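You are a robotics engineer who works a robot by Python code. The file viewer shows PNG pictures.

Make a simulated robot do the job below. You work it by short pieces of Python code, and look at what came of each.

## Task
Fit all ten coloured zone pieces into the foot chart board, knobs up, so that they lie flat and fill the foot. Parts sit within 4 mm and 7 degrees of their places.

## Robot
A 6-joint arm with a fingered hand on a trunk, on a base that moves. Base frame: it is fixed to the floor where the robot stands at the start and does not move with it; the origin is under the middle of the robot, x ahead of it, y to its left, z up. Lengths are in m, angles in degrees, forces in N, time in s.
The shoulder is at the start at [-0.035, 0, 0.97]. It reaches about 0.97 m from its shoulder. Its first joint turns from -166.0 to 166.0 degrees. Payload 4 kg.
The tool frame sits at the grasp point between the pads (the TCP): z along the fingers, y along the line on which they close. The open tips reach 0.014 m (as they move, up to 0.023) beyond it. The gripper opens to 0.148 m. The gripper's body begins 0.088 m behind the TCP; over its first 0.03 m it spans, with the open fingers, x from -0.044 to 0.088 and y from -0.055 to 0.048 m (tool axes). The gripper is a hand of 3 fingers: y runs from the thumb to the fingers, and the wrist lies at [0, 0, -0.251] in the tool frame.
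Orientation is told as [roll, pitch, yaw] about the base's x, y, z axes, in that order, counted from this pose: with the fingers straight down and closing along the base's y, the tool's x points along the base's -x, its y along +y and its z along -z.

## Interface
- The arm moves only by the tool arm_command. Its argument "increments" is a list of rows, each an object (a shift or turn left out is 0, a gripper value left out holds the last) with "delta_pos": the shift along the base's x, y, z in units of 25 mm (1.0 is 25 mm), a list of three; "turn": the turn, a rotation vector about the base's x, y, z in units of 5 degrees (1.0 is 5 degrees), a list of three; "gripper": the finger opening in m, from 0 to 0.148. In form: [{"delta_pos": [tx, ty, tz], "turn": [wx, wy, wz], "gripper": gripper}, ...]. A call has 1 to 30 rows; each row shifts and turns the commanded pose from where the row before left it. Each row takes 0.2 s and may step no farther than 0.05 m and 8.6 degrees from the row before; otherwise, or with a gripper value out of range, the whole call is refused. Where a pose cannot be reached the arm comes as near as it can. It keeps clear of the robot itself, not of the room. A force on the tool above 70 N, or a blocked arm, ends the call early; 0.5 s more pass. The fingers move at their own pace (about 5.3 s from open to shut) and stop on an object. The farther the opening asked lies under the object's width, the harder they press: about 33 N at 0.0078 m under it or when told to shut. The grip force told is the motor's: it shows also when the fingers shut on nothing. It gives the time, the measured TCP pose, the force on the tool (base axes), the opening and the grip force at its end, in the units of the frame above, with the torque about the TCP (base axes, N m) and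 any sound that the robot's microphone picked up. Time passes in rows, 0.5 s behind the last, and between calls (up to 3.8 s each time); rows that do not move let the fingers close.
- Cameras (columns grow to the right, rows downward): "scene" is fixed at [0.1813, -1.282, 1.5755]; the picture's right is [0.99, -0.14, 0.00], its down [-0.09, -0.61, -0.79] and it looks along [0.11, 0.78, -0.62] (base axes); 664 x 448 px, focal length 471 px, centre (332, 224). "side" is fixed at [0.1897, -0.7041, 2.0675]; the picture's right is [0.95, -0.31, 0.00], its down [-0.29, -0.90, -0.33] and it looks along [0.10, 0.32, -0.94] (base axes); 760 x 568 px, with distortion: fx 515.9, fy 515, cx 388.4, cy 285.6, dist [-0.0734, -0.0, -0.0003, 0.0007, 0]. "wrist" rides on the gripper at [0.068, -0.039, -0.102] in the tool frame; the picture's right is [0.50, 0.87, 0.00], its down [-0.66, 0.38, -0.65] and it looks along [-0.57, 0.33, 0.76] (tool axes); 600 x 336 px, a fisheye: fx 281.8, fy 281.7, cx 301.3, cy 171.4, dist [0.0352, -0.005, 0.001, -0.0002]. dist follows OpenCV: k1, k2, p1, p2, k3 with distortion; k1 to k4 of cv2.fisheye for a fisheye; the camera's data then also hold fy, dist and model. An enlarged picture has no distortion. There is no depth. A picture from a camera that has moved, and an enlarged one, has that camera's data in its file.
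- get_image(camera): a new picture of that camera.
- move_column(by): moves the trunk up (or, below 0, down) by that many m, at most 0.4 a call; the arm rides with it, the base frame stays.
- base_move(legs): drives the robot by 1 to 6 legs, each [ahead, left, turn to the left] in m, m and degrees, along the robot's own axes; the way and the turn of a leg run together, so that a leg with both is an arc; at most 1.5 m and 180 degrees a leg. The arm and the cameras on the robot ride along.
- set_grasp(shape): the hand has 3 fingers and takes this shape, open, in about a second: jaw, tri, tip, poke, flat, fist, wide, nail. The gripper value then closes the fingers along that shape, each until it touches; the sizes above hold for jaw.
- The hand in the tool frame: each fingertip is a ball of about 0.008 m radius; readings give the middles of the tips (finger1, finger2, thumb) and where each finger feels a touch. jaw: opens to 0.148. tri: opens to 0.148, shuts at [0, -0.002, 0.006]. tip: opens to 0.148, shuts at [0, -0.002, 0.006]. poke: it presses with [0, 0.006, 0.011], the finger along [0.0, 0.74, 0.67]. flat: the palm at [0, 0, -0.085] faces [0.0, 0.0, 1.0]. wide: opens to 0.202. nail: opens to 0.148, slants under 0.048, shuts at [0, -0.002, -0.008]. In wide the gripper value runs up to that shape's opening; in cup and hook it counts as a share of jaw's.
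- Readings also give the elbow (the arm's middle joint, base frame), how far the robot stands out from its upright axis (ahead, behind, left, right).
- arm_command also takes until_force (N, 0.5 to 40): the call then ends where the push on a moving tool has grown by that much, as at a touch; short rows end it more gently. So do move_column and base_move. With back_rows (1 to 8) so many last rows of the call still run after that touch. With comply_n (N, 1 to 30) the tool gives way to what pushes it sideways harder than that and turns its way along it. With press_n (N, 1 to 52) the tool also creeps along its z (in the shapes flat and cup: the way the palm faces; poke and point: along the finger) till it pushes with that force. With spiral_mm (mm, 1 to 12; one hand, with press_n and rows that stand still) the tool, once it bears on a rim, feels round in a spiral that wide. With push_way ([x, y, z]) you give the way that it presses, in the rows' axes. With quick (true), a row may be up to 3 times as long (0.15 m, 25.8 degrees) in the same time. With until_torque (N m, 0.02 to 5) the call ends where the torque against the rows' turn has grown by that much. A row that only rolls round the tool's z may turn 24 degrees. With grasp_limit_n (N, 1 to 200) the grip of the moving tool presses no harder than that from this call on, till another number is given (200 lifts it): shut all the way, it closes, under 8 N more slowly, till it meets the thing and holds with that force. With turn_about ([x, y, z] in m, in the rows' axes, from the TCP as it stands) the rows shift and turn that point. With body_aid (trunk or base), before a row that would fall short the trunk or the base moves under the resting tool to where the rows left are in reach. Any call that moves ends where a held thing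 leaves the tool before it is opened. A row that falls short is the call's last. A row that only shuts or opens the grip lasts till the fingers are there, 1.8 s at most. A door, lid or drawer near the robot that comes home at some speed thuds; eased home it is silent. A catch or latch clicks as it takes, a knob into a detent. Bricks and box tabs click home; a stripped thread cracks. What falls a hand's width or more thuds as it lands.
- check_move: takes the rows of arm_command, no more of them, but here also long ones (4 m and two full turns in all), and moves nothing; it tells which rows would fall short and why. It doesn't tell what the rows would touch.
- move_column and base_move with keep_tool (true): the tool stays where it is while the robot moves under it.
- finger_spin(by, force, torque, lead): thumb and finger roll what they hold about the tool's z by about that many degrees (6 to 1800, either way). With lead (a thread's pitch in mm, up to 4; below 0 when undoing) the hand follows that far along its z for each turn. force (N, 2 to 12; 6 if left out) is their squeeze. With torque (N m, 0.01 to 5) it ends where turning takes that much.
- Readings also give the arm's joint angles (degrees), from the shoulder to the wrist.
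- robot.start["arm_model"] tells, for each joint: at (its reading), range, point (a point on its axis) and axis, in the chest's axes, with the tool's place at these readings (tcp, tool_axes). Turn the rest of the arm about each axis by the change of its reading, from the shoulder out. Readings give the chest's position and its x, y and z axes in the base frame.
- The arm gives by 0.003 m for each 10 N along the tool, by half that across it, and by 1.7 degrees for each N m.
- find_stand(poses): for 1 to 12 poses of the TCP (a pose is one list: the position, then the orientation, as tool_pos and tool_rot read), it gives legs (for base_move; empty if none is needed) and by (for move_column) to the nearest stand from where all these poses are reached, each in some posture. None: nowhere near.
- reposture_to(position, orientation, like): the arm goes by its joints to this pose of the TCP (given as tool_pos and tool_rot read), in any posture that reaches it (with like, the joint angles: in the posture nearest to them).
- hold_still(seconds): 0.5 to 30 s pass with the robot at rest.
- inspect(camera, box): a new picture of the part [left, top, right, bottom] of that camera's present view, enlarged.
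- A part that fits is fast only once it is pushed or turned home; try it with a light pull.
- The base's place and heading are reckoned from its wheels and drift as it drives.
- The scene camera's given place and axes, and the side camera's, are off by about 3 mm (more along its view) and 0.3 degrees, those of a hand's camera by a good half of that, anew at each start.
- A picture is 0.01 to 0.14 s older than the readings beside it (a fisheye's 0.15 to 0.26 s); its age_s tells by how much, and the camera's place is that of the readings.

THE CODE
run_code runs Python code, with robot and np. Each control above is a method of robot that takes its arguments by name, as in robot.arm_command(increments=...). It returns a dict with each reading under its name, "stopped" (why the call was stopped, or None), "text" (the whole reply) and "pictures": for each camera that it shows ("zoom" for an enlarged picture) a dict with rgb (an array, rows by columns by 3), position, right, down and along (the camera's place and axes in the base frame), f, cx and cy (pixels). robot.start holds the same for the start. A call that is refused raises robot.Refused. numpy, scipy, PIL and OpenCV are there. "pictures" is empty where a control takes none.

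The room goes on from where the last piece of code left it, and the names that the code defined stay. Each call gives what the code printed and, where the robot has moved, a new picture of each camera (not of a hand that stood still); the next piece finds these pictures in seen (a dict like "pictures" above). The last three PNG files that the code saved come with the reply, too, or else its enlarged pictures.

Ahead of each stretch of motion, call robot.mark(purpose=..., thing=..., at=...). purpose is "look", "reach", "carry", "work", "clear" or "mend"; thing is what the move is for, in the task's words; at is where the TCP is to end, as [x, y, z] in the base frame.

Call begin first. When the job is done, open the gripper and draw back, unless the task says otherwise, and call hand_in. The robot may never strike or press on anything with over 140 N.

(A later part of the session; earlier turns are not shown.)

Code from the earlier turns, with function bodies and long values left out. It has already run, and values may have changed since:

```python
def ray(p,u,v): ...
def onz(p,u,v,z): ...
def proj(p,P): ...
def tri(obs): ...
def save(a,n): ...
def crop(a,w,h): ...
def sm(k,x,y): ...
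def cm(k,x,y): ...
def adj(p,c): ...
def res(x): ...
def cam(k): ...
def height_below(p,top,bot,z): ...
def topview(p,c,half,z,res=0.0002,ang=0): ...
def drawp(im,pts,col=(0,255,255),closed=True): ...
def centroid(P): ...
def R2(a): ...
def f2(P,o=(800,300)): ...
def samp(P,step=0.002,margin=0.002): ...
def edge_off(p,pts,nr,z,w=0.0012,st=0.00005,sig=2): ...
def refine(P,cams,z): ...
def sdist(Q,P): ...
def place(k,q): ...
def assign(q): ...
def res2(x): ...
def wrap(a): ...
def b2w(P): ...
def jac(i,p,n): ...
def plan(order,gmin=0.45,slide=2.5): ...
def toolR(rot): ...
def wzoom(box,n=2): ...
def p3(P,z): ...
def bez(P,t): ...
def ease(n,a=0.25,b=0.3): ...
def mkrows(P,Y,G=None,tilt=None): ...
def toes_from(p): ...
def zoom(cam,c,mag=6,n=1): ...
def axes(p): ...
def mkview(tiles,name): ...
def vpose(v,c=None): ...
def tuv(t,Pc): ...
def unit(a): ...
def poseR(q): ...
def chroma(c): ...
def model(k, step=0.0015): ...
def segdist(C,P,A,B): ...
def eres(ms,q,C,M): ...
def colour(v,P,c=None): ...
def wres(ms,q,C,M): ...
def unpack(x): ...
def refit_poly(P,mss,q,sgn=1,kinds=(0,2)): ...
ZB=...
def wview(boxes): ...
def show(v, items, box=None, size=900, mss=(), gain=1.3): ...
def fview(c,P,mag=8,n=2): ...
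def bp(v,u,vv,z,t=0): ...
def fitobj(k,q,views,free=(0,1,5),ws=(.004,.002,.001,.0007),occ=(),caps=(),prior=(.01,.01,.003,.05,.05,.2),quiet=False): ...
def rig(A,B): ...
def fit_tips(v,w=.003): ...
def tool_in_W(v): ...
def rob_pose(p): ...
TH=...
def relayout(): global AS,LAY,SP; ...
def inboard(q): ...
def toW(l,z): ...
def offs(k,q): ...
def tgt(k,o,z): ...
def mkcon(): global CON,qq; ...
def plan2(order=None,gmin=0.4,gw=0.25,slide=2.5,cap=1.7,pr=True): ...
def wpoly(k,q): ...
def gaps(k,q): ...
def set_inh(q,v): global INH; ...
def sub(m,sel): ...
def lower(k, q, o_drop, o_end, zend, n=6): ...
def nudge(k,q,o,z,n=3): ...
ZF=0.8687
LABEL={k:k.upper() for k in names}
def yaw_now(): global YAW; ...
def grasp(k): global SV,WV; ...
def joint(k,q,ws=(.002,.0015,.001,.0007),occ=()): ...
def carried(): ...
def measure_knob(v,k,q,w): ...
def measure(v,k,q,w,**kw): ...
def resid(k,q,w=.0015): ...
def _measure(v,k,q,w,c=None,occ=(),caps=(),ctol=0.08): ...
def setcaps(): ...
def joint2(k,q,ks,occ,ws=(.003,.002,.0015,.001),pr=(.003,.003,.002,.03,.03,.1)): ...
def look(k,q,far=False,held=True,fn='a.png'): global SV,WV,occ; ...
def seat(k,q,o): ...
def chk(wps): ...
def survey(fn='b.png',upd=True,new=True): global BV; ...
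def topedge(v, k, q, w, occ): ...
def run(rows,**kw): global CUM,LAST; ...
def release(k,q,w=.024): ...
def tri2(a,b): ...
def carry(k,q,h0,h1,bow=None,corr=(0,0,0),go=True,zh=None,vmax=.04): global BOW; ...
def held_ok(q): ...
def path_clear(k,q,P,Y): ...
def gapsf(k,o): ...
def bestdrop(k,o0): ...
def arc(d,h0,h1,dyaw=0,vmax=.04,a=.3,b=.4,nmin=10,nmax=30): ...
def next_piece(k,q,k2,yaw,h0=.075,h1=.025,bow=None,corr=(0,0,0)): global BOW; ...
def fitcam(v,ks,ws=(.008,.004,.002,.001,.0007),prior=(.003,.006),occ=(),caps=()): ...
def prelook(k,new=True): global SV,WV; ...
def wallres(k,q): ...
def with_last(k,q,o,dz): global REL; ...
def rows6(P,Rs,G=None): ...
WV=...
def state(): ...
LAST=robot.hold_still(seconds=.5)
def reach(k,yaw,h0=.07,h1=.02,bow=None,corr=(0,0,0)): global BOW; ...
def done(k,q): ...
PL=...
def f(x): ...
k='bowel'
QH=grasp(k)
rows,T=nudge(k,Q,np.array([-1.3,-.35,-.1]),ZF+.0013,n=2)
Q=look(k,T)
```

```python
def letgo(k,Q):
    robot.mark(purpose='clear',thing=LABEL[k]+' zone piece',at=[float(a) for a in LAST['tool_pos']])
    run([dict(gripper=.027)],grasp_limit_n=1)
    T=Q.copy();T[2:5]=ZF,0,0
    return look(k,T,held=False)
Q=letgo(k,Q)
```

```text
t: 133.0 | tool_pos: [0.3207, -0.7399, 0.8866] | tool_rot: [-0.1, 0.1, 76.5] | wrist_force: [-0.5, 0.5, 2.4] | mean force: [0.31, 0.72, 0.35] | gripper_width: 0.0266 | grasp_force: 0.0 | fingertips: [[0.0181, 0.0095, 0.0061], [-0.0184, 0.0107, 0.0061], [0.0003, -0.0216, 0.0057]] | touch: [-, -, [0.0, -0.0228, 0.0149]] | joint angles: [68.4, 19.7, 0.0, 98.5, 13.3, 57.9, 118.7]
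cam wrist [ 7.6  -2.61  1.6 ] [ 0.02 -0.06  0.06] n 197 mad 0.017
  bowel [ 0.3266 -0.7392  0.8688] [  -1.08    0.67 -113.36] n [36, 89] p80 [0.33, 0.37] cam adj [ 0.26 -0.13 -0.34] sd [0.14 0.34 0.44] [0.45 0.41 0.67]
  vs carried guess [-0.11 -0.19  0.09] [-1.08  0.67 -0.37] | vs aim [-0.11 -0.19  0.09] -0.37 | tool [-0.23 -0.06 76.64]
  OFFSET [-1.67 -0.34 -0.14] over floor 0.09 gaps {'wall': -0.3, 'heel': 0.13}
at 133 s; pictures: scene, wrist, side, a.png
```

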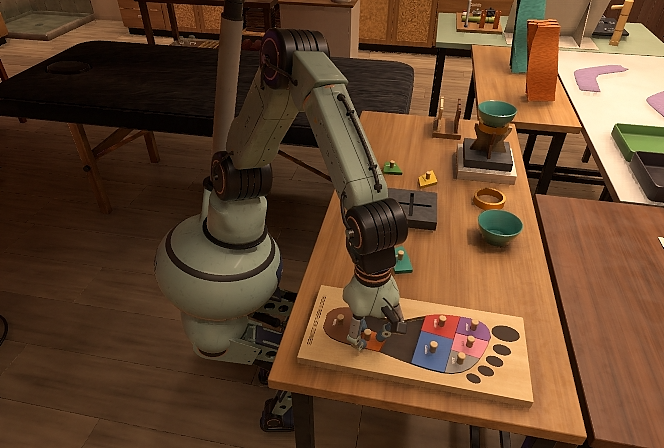

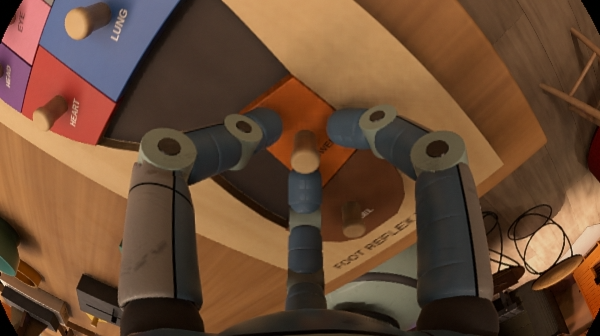

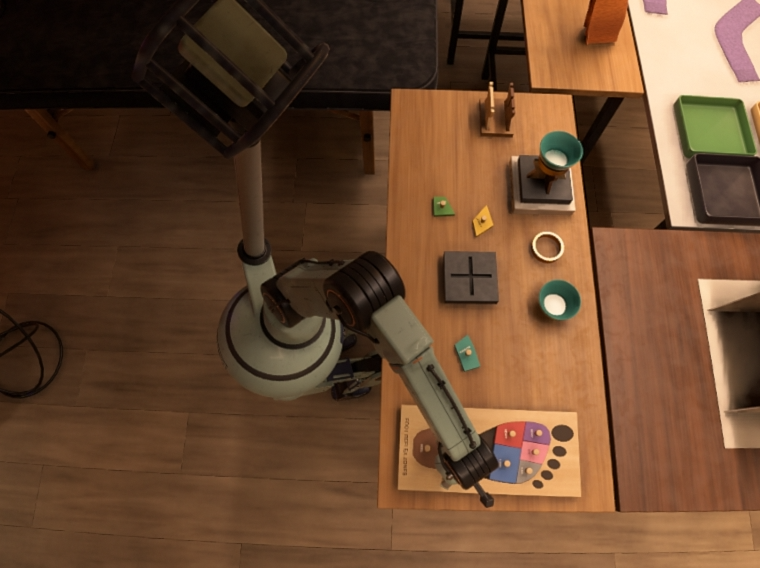

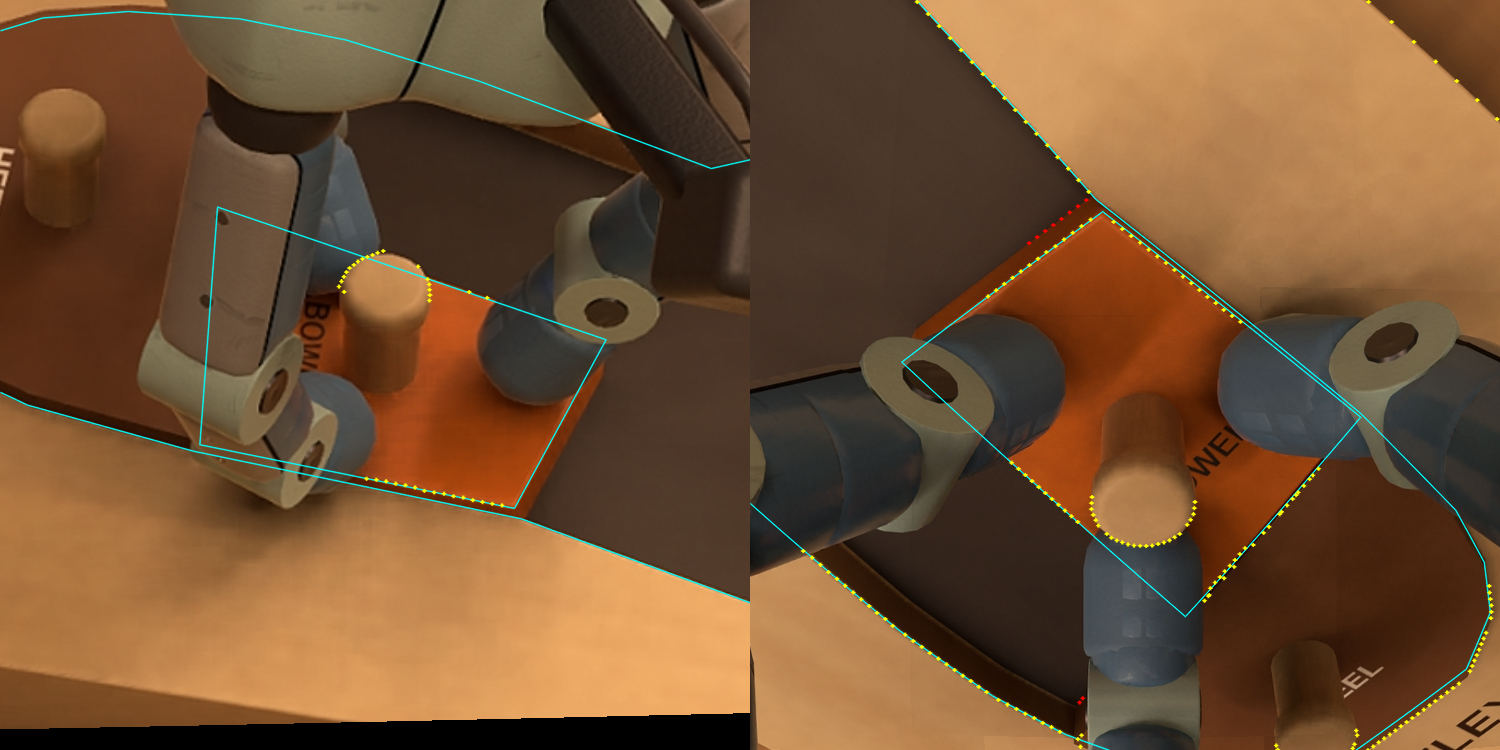

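```python
done(k,Q);print(yaw_now())
k='bladder'
if abs(yaw_now()[1]+283)<3 and reach(k,-259,h0=.07,h1=.02): prelook(k); survey(); PL=plan2()
```

```text
(array([ 0.3268, -0.7413,  0.886 ]), np.float64(-283.3550657437969))
reach [0.1212 0.2197 0.019 ] 24.4 12 [0.12 0.07] first rows [[0.0, 0.0, 4.0], [0.0, 0.0, 16.0], [3.0, 5.0, 35.0], [16.0, 29.0, 52.0], [35.0, 64.0, 55.0]]
t: 135.8 | tool_pos: [0.4433, -0.5208, 0.905] | tool_rot: [-0.4, 0.3, 100.5] | wrist_force: [0.4, -0.6, 0.5] | gripper_width: 0.0266 | grasp_force: 0.1 | fingertips: [[0.0187, 0.0105, 0.0064], [-0.0184, 0.0107, 0.0061], [0.0003, -0.0216, 0.0057]] | joint angles: [38.3, 1.5, 0.0, 115.0, 9.4, 54.0, 126.6]
bladder [ 0.4478 -0.5218  0.857 ] [ 0.    0.   -0.12] n [80] mad [0.04] sd [0.1  0.16 0.  ] [0.   0.   0.28]
  shift [-0.09 -0.2 ]
cam wrist [ 8.82 -0.8   3.41] [ 0.02 -0.07  0.05] n 172 mad 0.057
  tool-knob [ 0.66  0.11 50.71] -259.29
board shift [-0.    0.05] -0.008 [576, 592]
  head offset [ 0.15  0.51 -0.36] was [ 0.15  0.52 -0.35] n [82, 101] res 0.05 0.21 z -0.04 tilt [ 0.2 -0.1]
  pink offset [0.04 0.16 0.09] was [0.04 0.17 0.09] n [90, 93] res -0.0 0.09 z 0.03 tilt [0.  0.1]
  ear offset [0.35 0.42 0.28] was [0.35 0.42 0.28] n [84, 84] res 0.0 0.1 z 0.09 tilt [0.6 0.2]
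  heart offset [ 0.42  0.81 -0.43] was [ 0.4   0.82 -0.42] n [126, 131] res -0.15 0.22 z 0.06 tilt [-0.2  0.2]
  lung offset [0.96 1.13 0.28] was [0.96 1.13 0.29] n [164, 164] res -0.04 0.16 z 0.27 tilt [0.3 0.5]
  heel offset [-0.75  0.43 -0.45] was [-0.71  0.42 -0.39] n [135, 135] res -0.1 0.21 z 0.31 tilt [-0.2 -0. ]
  bowel offset [-1.53 -0.14 -0.24] was [-1.67 -0.34 -0.14] n [111, 122] res -0.26 0.15 z 0.19 tilt [-1.2  0.7]
bladder final [-0.05 -0.   -0.  ] drop [ 1.07 -0.8  -0.24] clear 1.07
kidney final [ 1.36 -0.66 -0.  ] drop [ 0.34  1.07 -0.  ] clear 1.7
stomach final [-0.16 -0.86 -0.  ] drop [-0.16 -0.86 -0.  ] clear 1.27
at 136 s; pictures: scene, wrist, side, a.png, b.png
```

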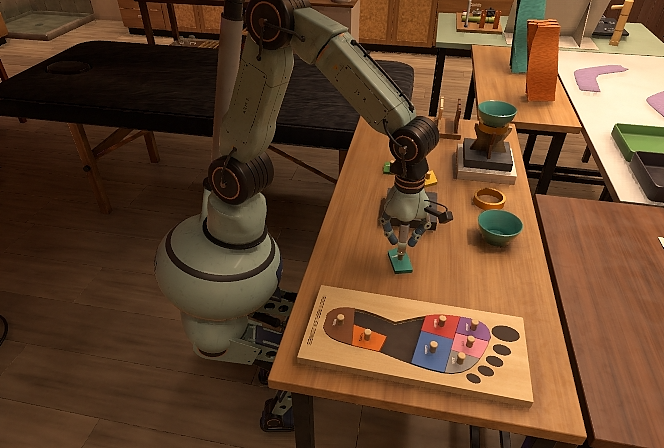

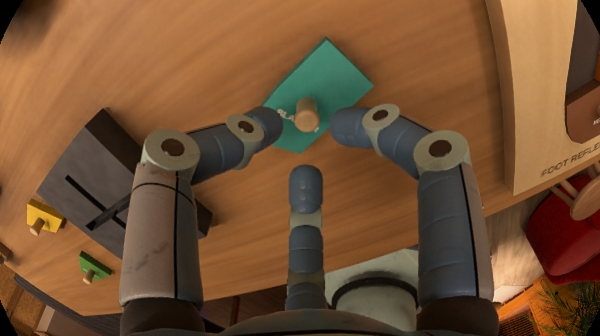

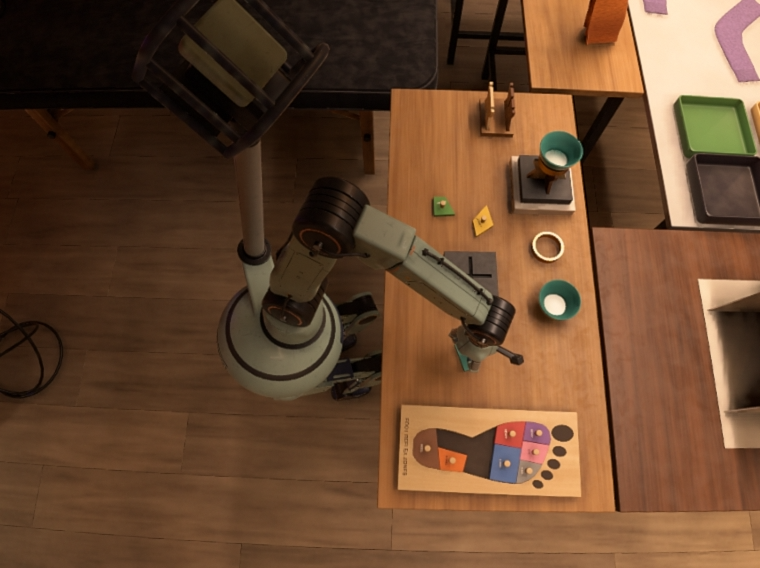

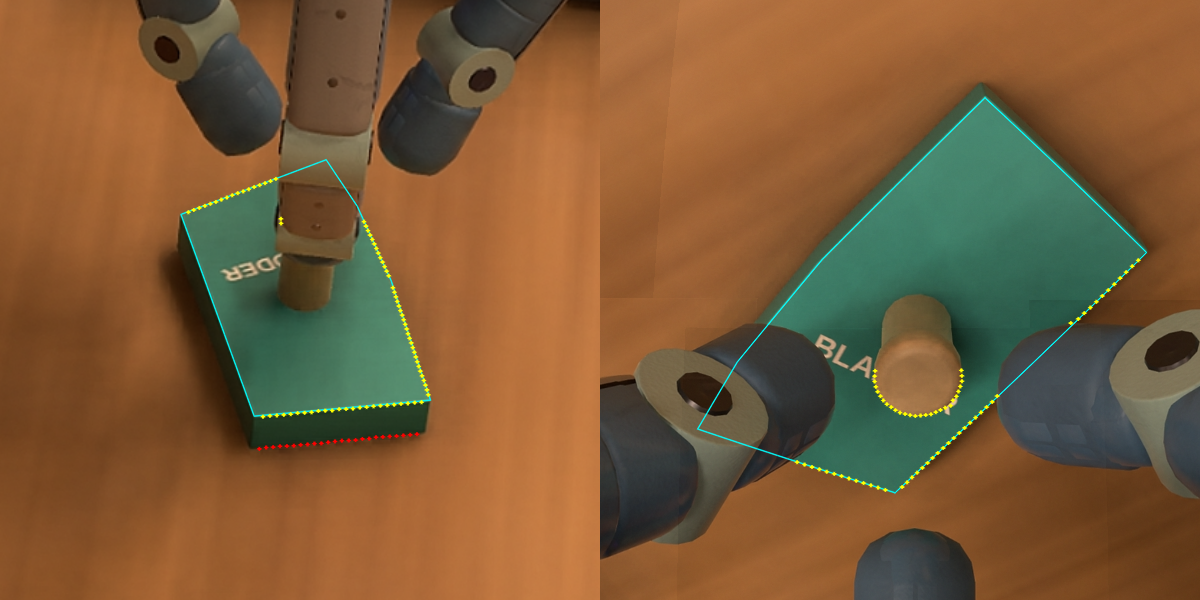

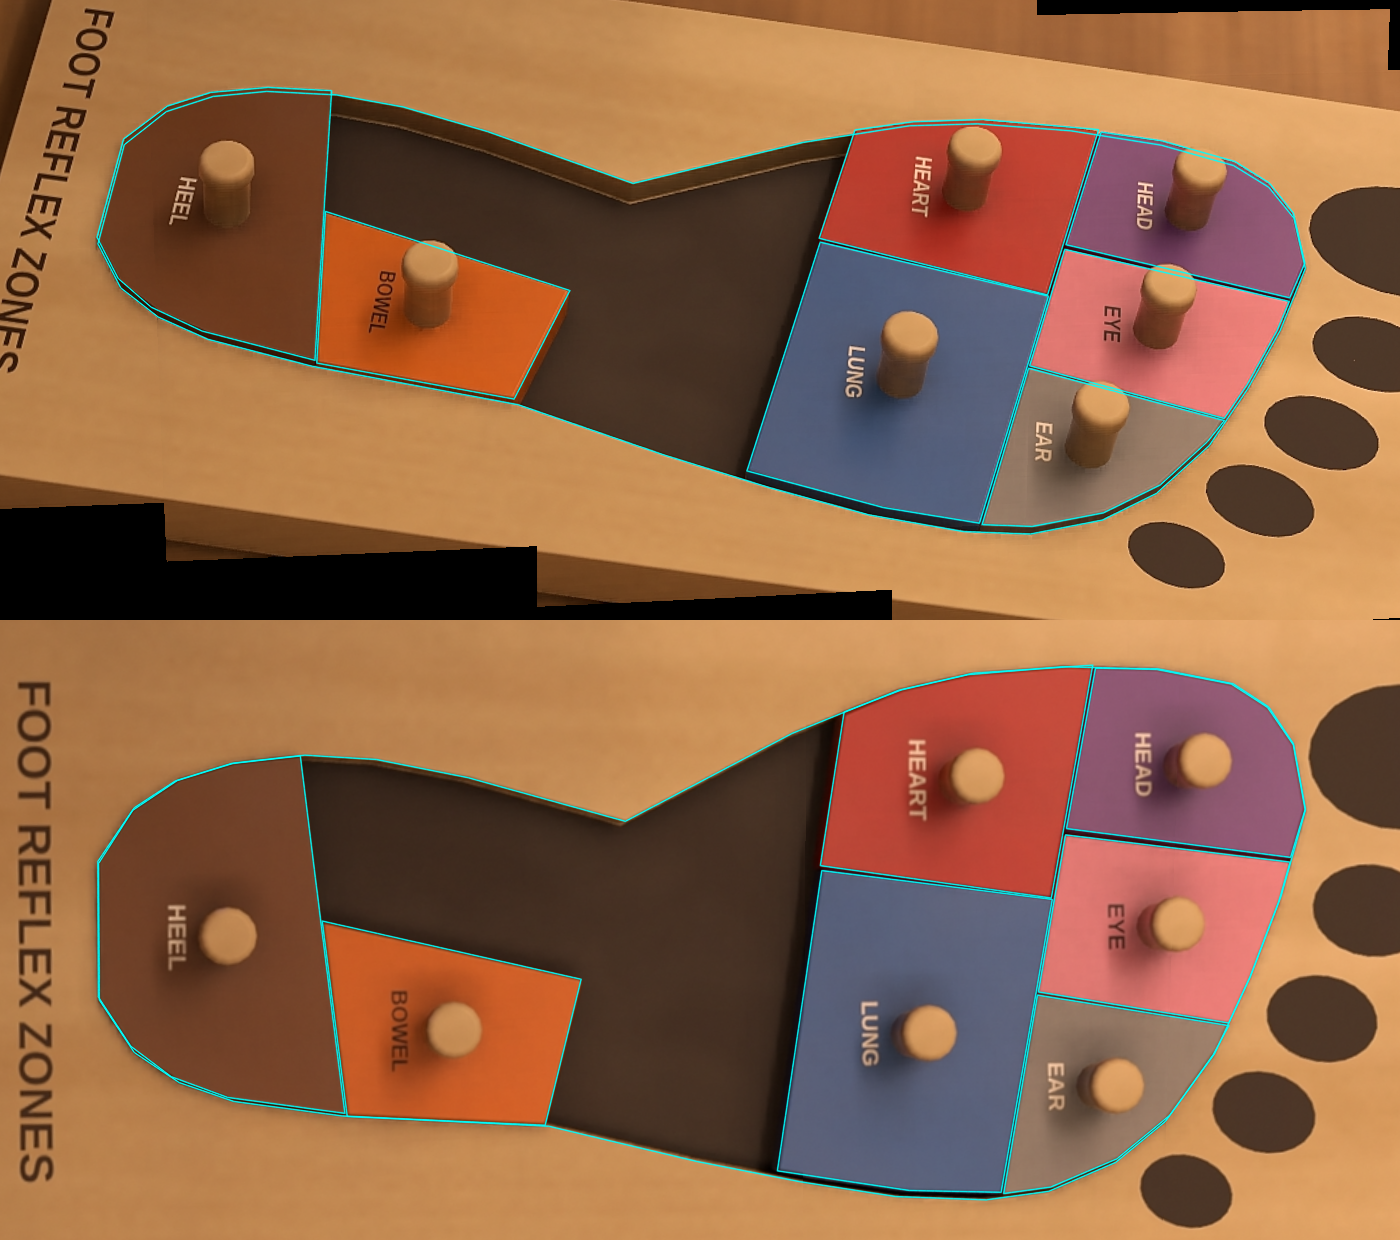

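```python
for u in(0,1,2,3,5): bestdrop(k,np.array([u,-.5-.25*u,0.]))
WV['c'][2]-=.0005
QH=grasp(k)
print(held_ok(QH))
if held_ok(QH): T=carry(k,QH,.075,.05,go=False)
```

```text
best drop [-0.14 -0.62 -0.2 ] {'wall': 0.88, 'heel': 1.35, 'bowel': 0.83}
best drop [ 0.11 -0.69 -0.2 ] {'wall': 0.87, 'heel': 1.6, 'bowel': 0.83}
best drop [ 0.14 -0.69 -0.2 ] {'wall': 0.87, 'heel': 1.62, 'bowel': 0.83}
best drop [ 0.31 -0.74 -0.2 ] {'wall': 0.87, 'heel': 1.79, 'bowel': 0.82}
best drop [ 2.15 -1.2  -0.2 ] {'wall': 0.83, 'heel': 3.56, 'bowel': 0.78}
t: 138.6 | tool_pos: [0.4425, -0.5205, 0.8734] | tool_rot: [-0.4, 0.3, 100.5] | wrist_force: [0.0, -0.6, -0.6] | gripper_width: 0.0145 | grasp_force: 15.1 | fingertips: [[0.0093, 0.0051, 0.0039], [-0.0087, 0.0047, 0.0047], [-0.0004, -0.0132, 0.004]] | touch: [[0.0051, 0.0017, 0.0038], [-0.0053, 0.0017, 0.0035], [0.0, -0.008, 0.0035]] | joint angles: [37.6, 4.1, 0.0, 117.6, 10.0, 48.8, 126.2]
  joint n [72, 81] mad 0.051 cam adj [-0.12 -0.01 -1.73]
  grasp moved it [1.94 0.66 0.96] [ 0.2   0.41 -1.52]
in hand [-0.31 -1.52 15.33]
False
at 139 s; pictures: scene, wrist, side, b.png
```

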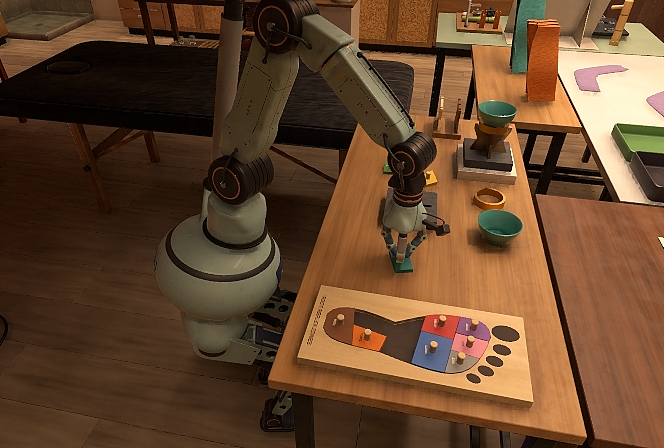

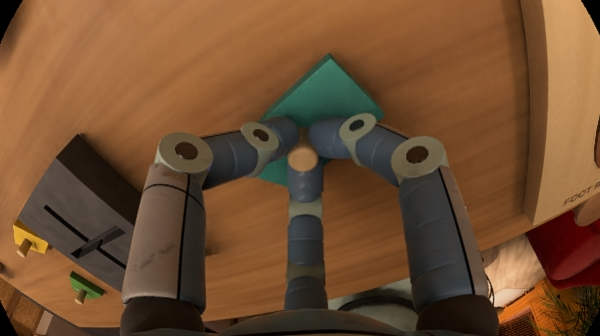

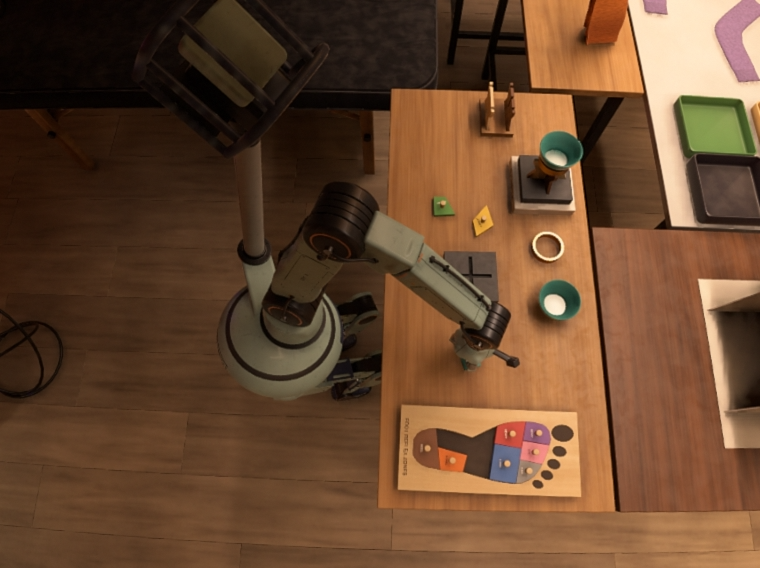

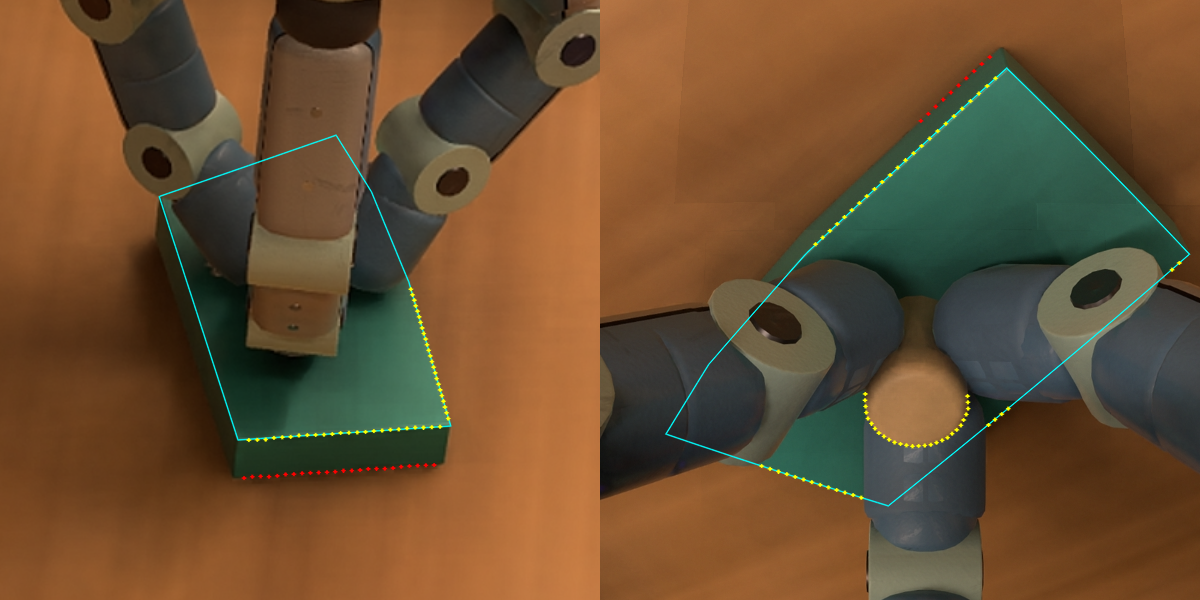

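```python
PL[k]['drop']=np.array([1.3,-.9,-.2])
T=carry(k,QH,.075,.05,vmax=.03)
if T is not None: Q=look(k,T,far=True)
```

```text
carry [-0.1016 -0.1831  0.0246] 57.8 19 {'board': 6, 'heel': 4, 'bowel': 4}
t: 142.7 | tool_pos: [0.3414, -0.7029, 0.8977] | tool_rot: [-0.5, 0.1, 158.7] | wrist_force: [-0.2, -0.1, -0.7] | gripper_width: 0.0144 | grasp_force: 14.8 | fingertips: [[0.0093, 0.0051, 0.0039], [-0.0087, 0.0047, 0.0047], [-0.0004, -0.0132, 0.004]] | touch: [[0.0057, 0.0018, 0.0035], [-0.0044, 0.0017, 0.0042], [0.0003, -0.0069, 0.0036]] | joint angles: [64.9, 15.2, 0.0, 102.5, 13.4, 58.1, 40.0]
cam wrist [7.43 0.17 2.04] [ 0.   -0.11  0.08] n 175 mad 0.016
  bladder [ 0.3468 -0.7031  0.8822] [ 0.08  0.82 56.39] n [127, 83] p80 [0.2, 0.2] cam adj [ 0.84 -0.3  -0.73] sd [0.11 0.13 0.14] [0.25 0.26 0.25]
  vs carried guess [ 0.3  -0.31 -0.52] [ 0.27  0.54 -0.12] | vs aim [-0.37 -0.84 -0.31] 0.17 | tool [ -0.47  -0.02 158.65]
  OFFSET [ 1.25 -1.82 -0.03] over floor 13.54 gaps {'wall': 1.67, 'heel': 2.53, 'bowel': -0.12}
in hand [-0.22 -1.32 15.46]
at 143 s; pictures: scene, wrist, side, a.png
```

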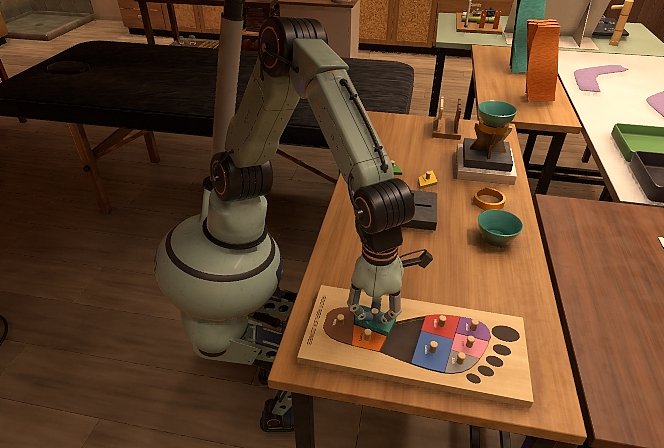

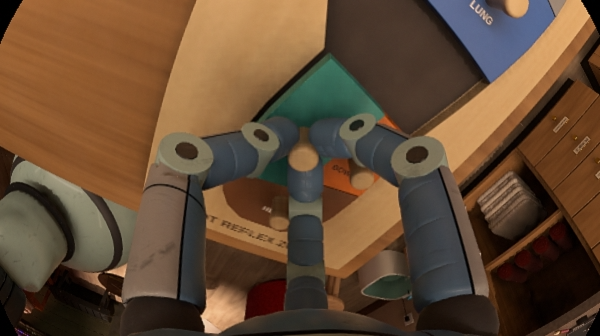

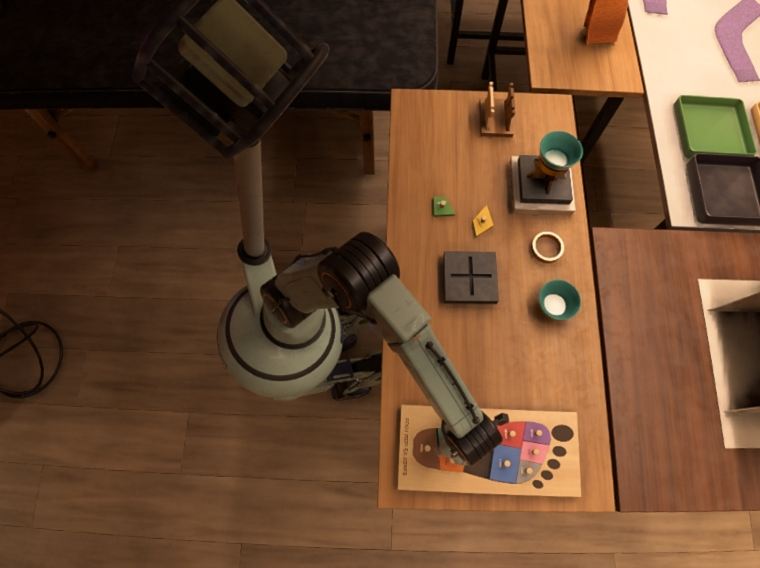

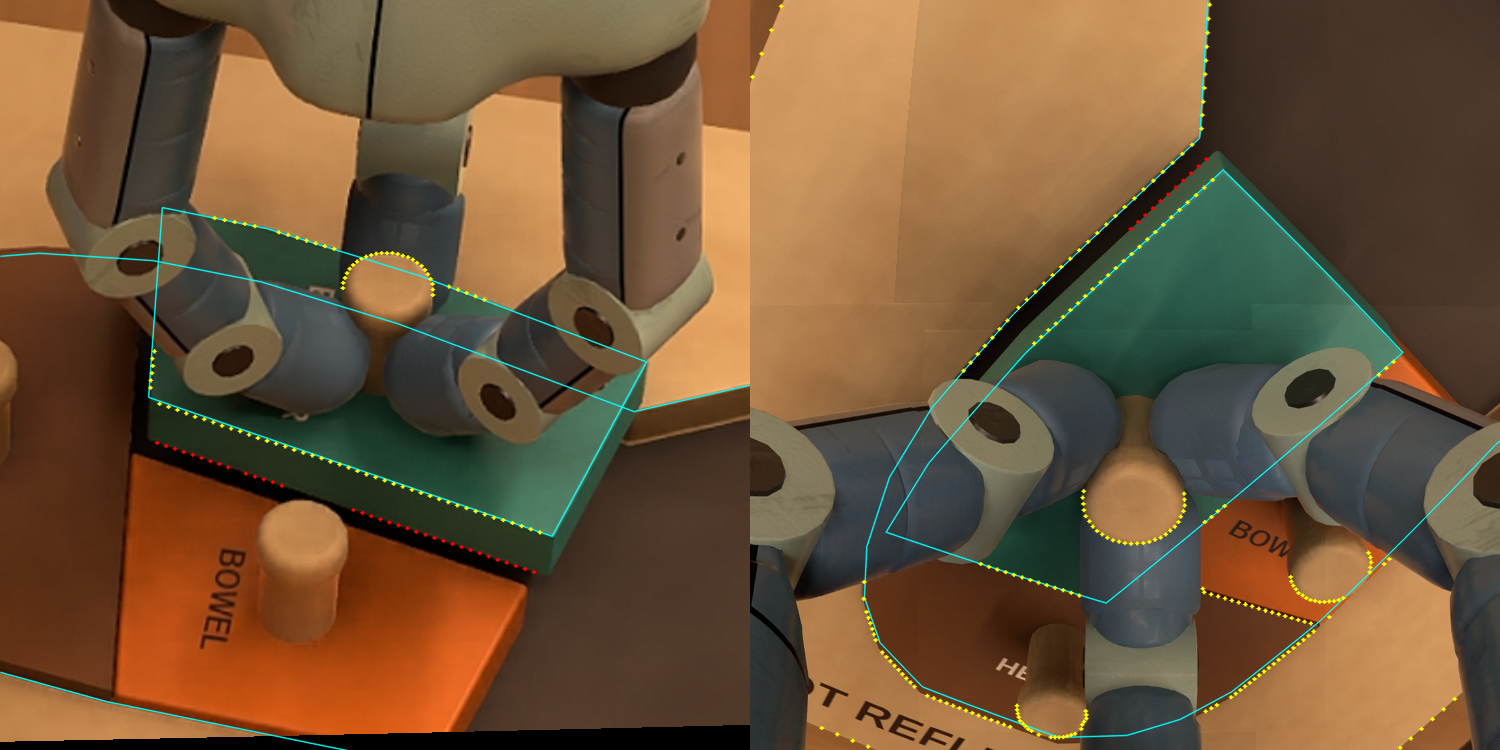

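```python
od=np.array([1.2,-.85,-.2])
rows,T=nudge(k,Q,od,ZB+TH+.003,n=2); run(rows); Q=look(k,T)
```

```text
t: 143.3 | tool_pos: [0.3411, -0.7028, 0.8948] | tool_rot: [-0.5, 0.2, 158.7] | wrist_force: [-0.1, 0.2, -0.3] | gripper_width: 0.0144 | grasp_force: 15.4 | fingertips: [[0.0093, 0.0051, 0.0039], [-0.0087, 0.0047, 0.0047], [-0.0004, -0.0132, 0.004]] | touch: [[0.0043, 0.0014, 0.0042], [-0.0047, 0.0022, 0.0039], [-0.0003, -0.007, 0.0039]] | joint angles: [64.9, 15.4, 0.0, 102.7, 13.4, 57.7, 40.0]
cam wrist [6.65 2.08 2.08] [-0.08 -0.13 -0.01] n 173 mad 0.016
  bladder [ 0.3465 -0.7031  0.8804] [ 0.07  0.81 56.45] n [123, 85] p80 [0.2, 0.2] cam adj [ 0.71 -0.19 -0.74] sd [0.11 0.13 0.14] [0.26 0.25 0.26]
  vs carried guess [-0.11 -0.04 -0.76] [ 0.04  0.24 -0.13] | vs aim [-0.56 -0.9   0.87] 0.22 | tool [ -0.4    0.03 158.66]
  OFFSET [ 0.99 -1.89  0.02] over floor 11.72 gaps {'wall': 1.81, 'heel': 2.24, 'bowel': -0.27}
in hand [-0.51 -1.21 15.8 ]
at 143 s; pictures: scene, wrist, side, a.png
```

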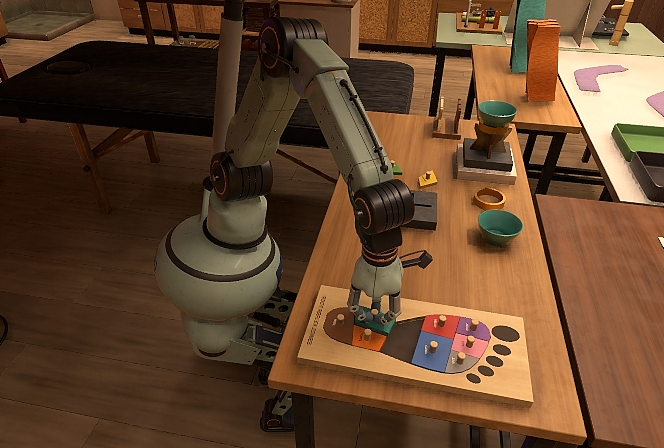

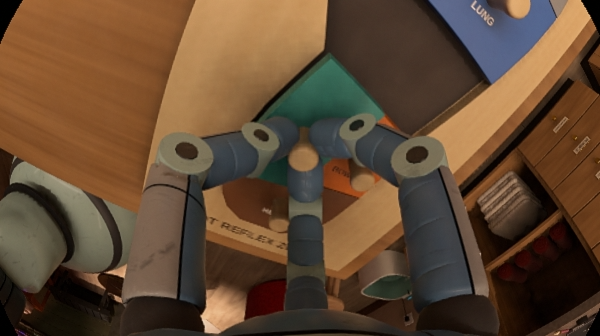

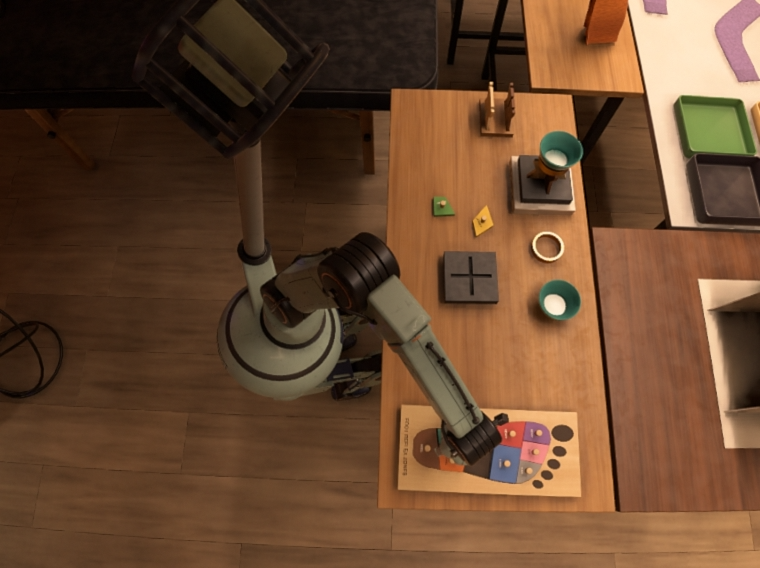

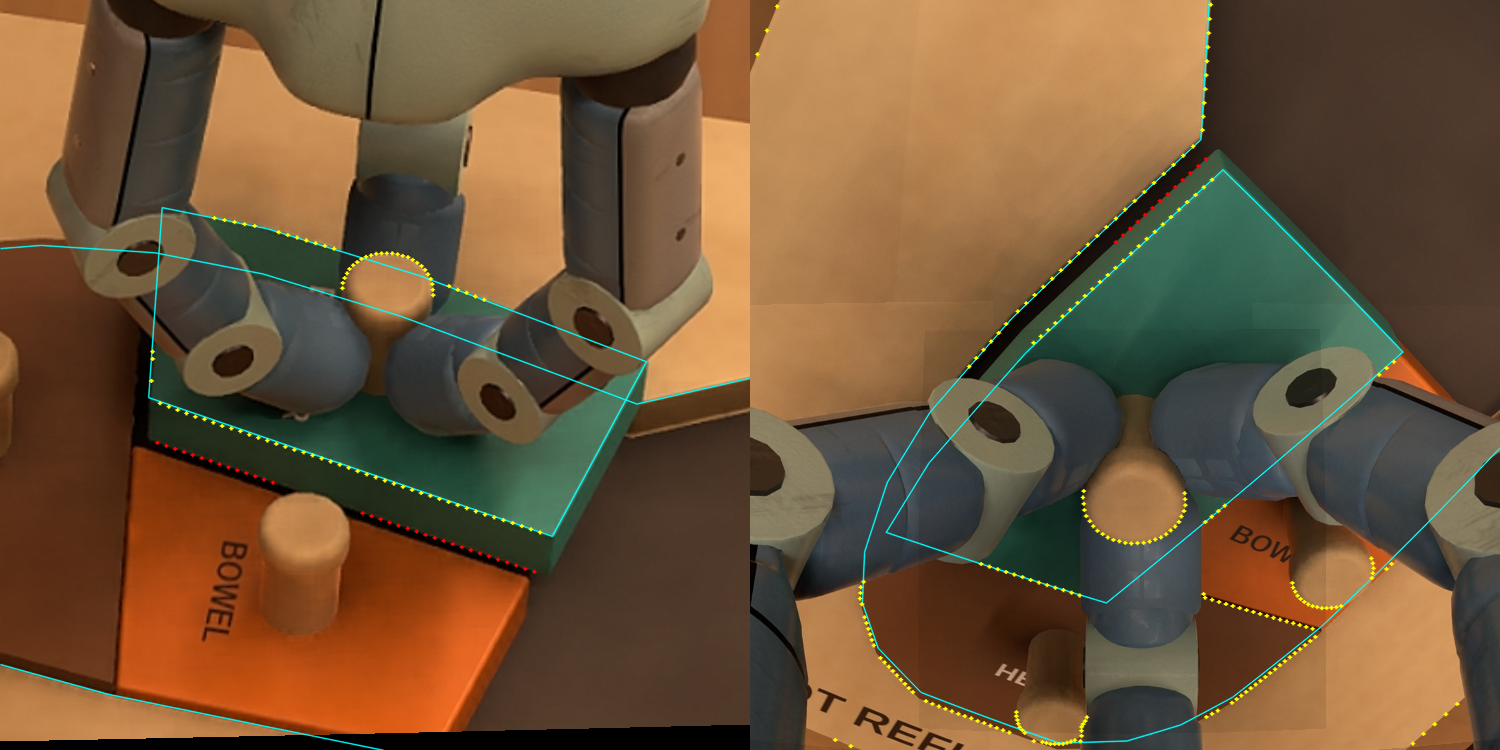

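```python
od=np.array([1.1,-.85,-.2])
rows,T=nudge(k,Q,od,ZB+TH+.0027,n=2); run(rows); Q=look(k,T)
```

```text
t: 143.8 | tool_pos: [0.3425, -0.7025, 0.8943] | tool_rot: [-0.4, 0.2, 158.2] | wrist_force: [-0.9, 0.5, 0.1] | gripper_width: 0.0144 | grasp_force: 15.1 | fingertips: [[0.0093, 0.0051, 0.0039], [-0.0087, 0.0047, 0.0047], [-0.0004, -0.0132, 0.004]] | touch: [[0.0053, 0.0019, 0.0047], [-0.0048, 0.0021, 0.004], [-0.0007, -0.0071, 0.0044]] | joint angles: [64.7, 15.4, 0.0, 102.8, 13.4, 57.5, 40.6]
cam wrist [5.88 0.64 1.43] [ 0.06 -0.09  0.52] n 166 mad 0.022
  bladder [ 0.3478 -0.7026  0.8796] [ 0.08  0.67 55.96] n [123, 86] p80 [0.16, 0.31] cam adj [ 0.62 -0.09 -0.64] sd [0.11 0.12 0.14] [0.25 0.25 0.24]
  vs carried guess [1.15 0.15 0.76] [-0.02  0.08 -0.62] | vs aim [ 0.87 -0.45  0.32] -0.26 | tool [ -0.4    0.05 158.68]
  OFFSET [ 2.07 -0.96 -0.46] over floor 10.87 gaps {'wall': 0.61, 'heel': 3.47, 'bowel': 0.85}
in hand [ 0.33 -1.72 14.68]
at 144 s; pictures: scene, wrist, side, a.png
```

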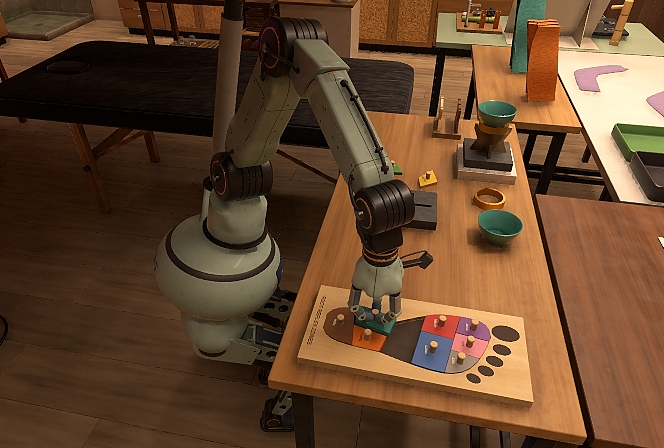

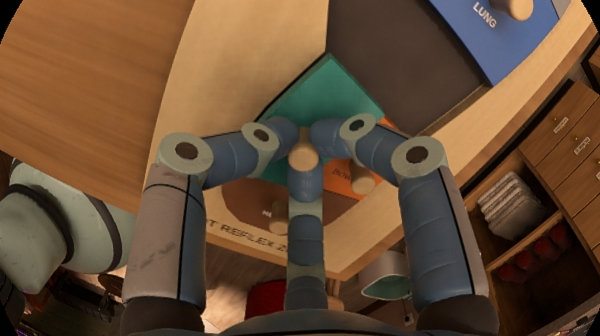

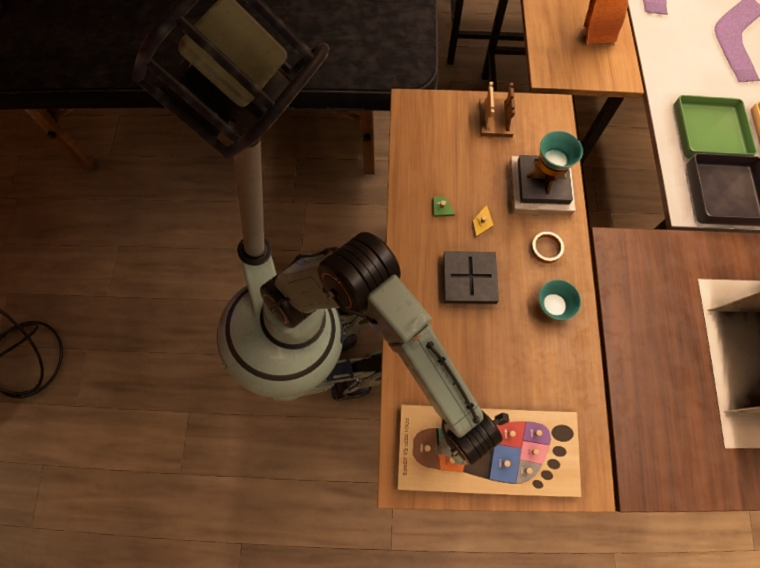

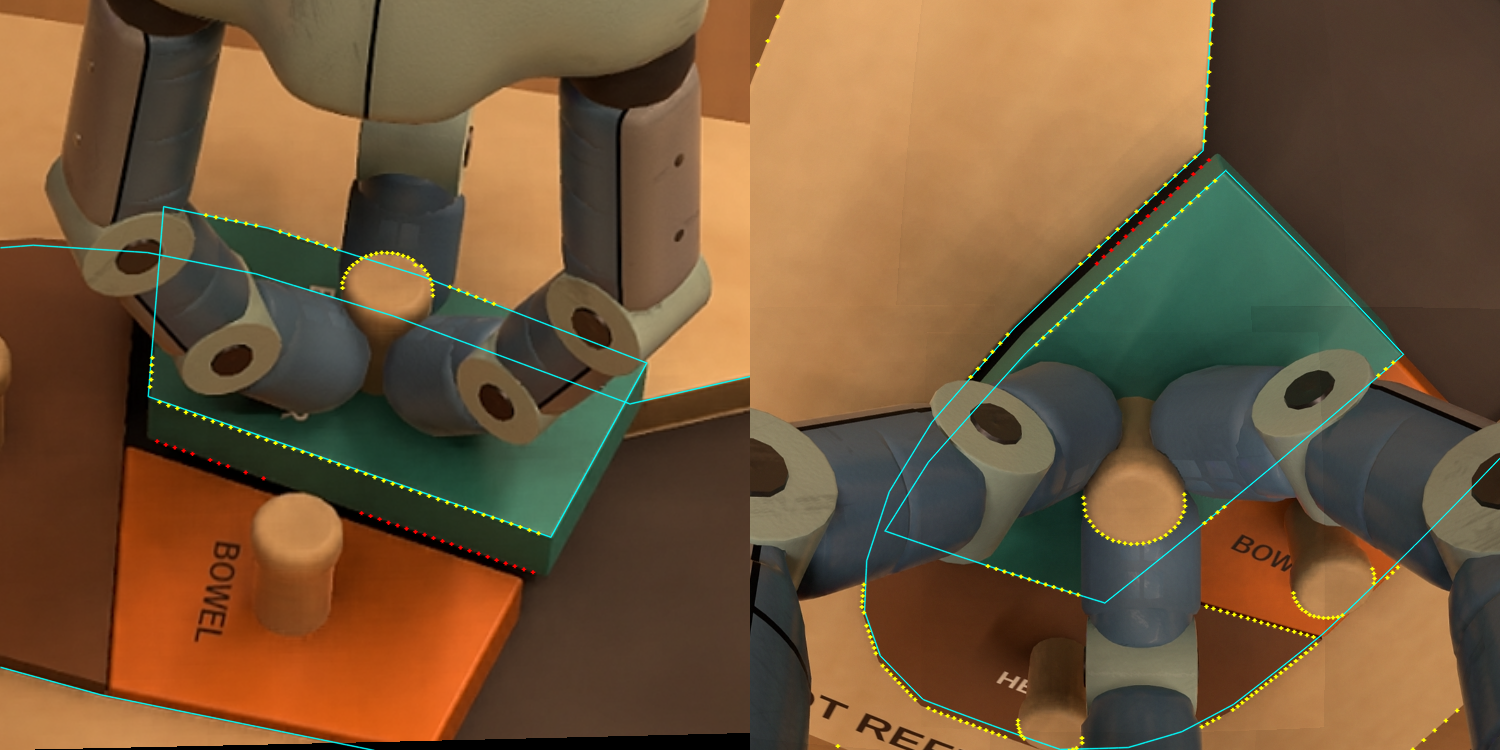

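```python
rows,T=lower(k,Q,offs(k,Q),np.array([-1.1,-.35,-.3]),ZF+.0017,n=8); run(rows,until_force=5); Q=look(k,T)
```

```text
t: 145.7 | tool_pos: [0.3397, -0.7002, 0.8853] | tool_rot: [-0.4, 0.2, 158.2] | wrist_force: [-1.4, 0.3, 1.3] | gripper_width: 0.0143 | grasp_force: 15.1 | fingertips: [[0.0093, 0.0051, 0.0039], [-0.0087, 0.0047, 0.0047], [-0.0003, -0.0123, 0.0037]] | touch: [[0.0041, 0.0025, 0.0065], [-0.0045, 0.002, 0.004], [-0.0004, -0.0067, 0.0041]] | joint angles: [64.6, 15.7, 0.0, 104.1, 13.6, 56.0, 40.2]
cam wrist [ 6.41 -0.01  0.64] [ 0.14 -0.1   0.12] n 165 mad 0.03
  bladder [ 0.3454 -0.7003  0.8692] [ 0.1   0.4  56.45] n [86, 72] p80 [0.1, 0.25] cam adj [ 0.42  0.57 -0.56] sd [0.11 0.13 0.16] [0.26 0.25 0.31]
  vs carried guess [-0.3   0.06 -0.67] [-0.17  0.02  0.81] | vs aim [ 0.31  0.62 -1.17] 0.33 | tool [ -0.45   0.21 158.32]
  OFFSET [-1.03  0.34  0.03] over floor 0.53 gaps {'wall': 0.19, 'heel': 0.48, 'bowel': 1.45}
in hand [-0.03 -1.41 14.99]
at 146 s; pictures: scene, wrist, side, a.png
```

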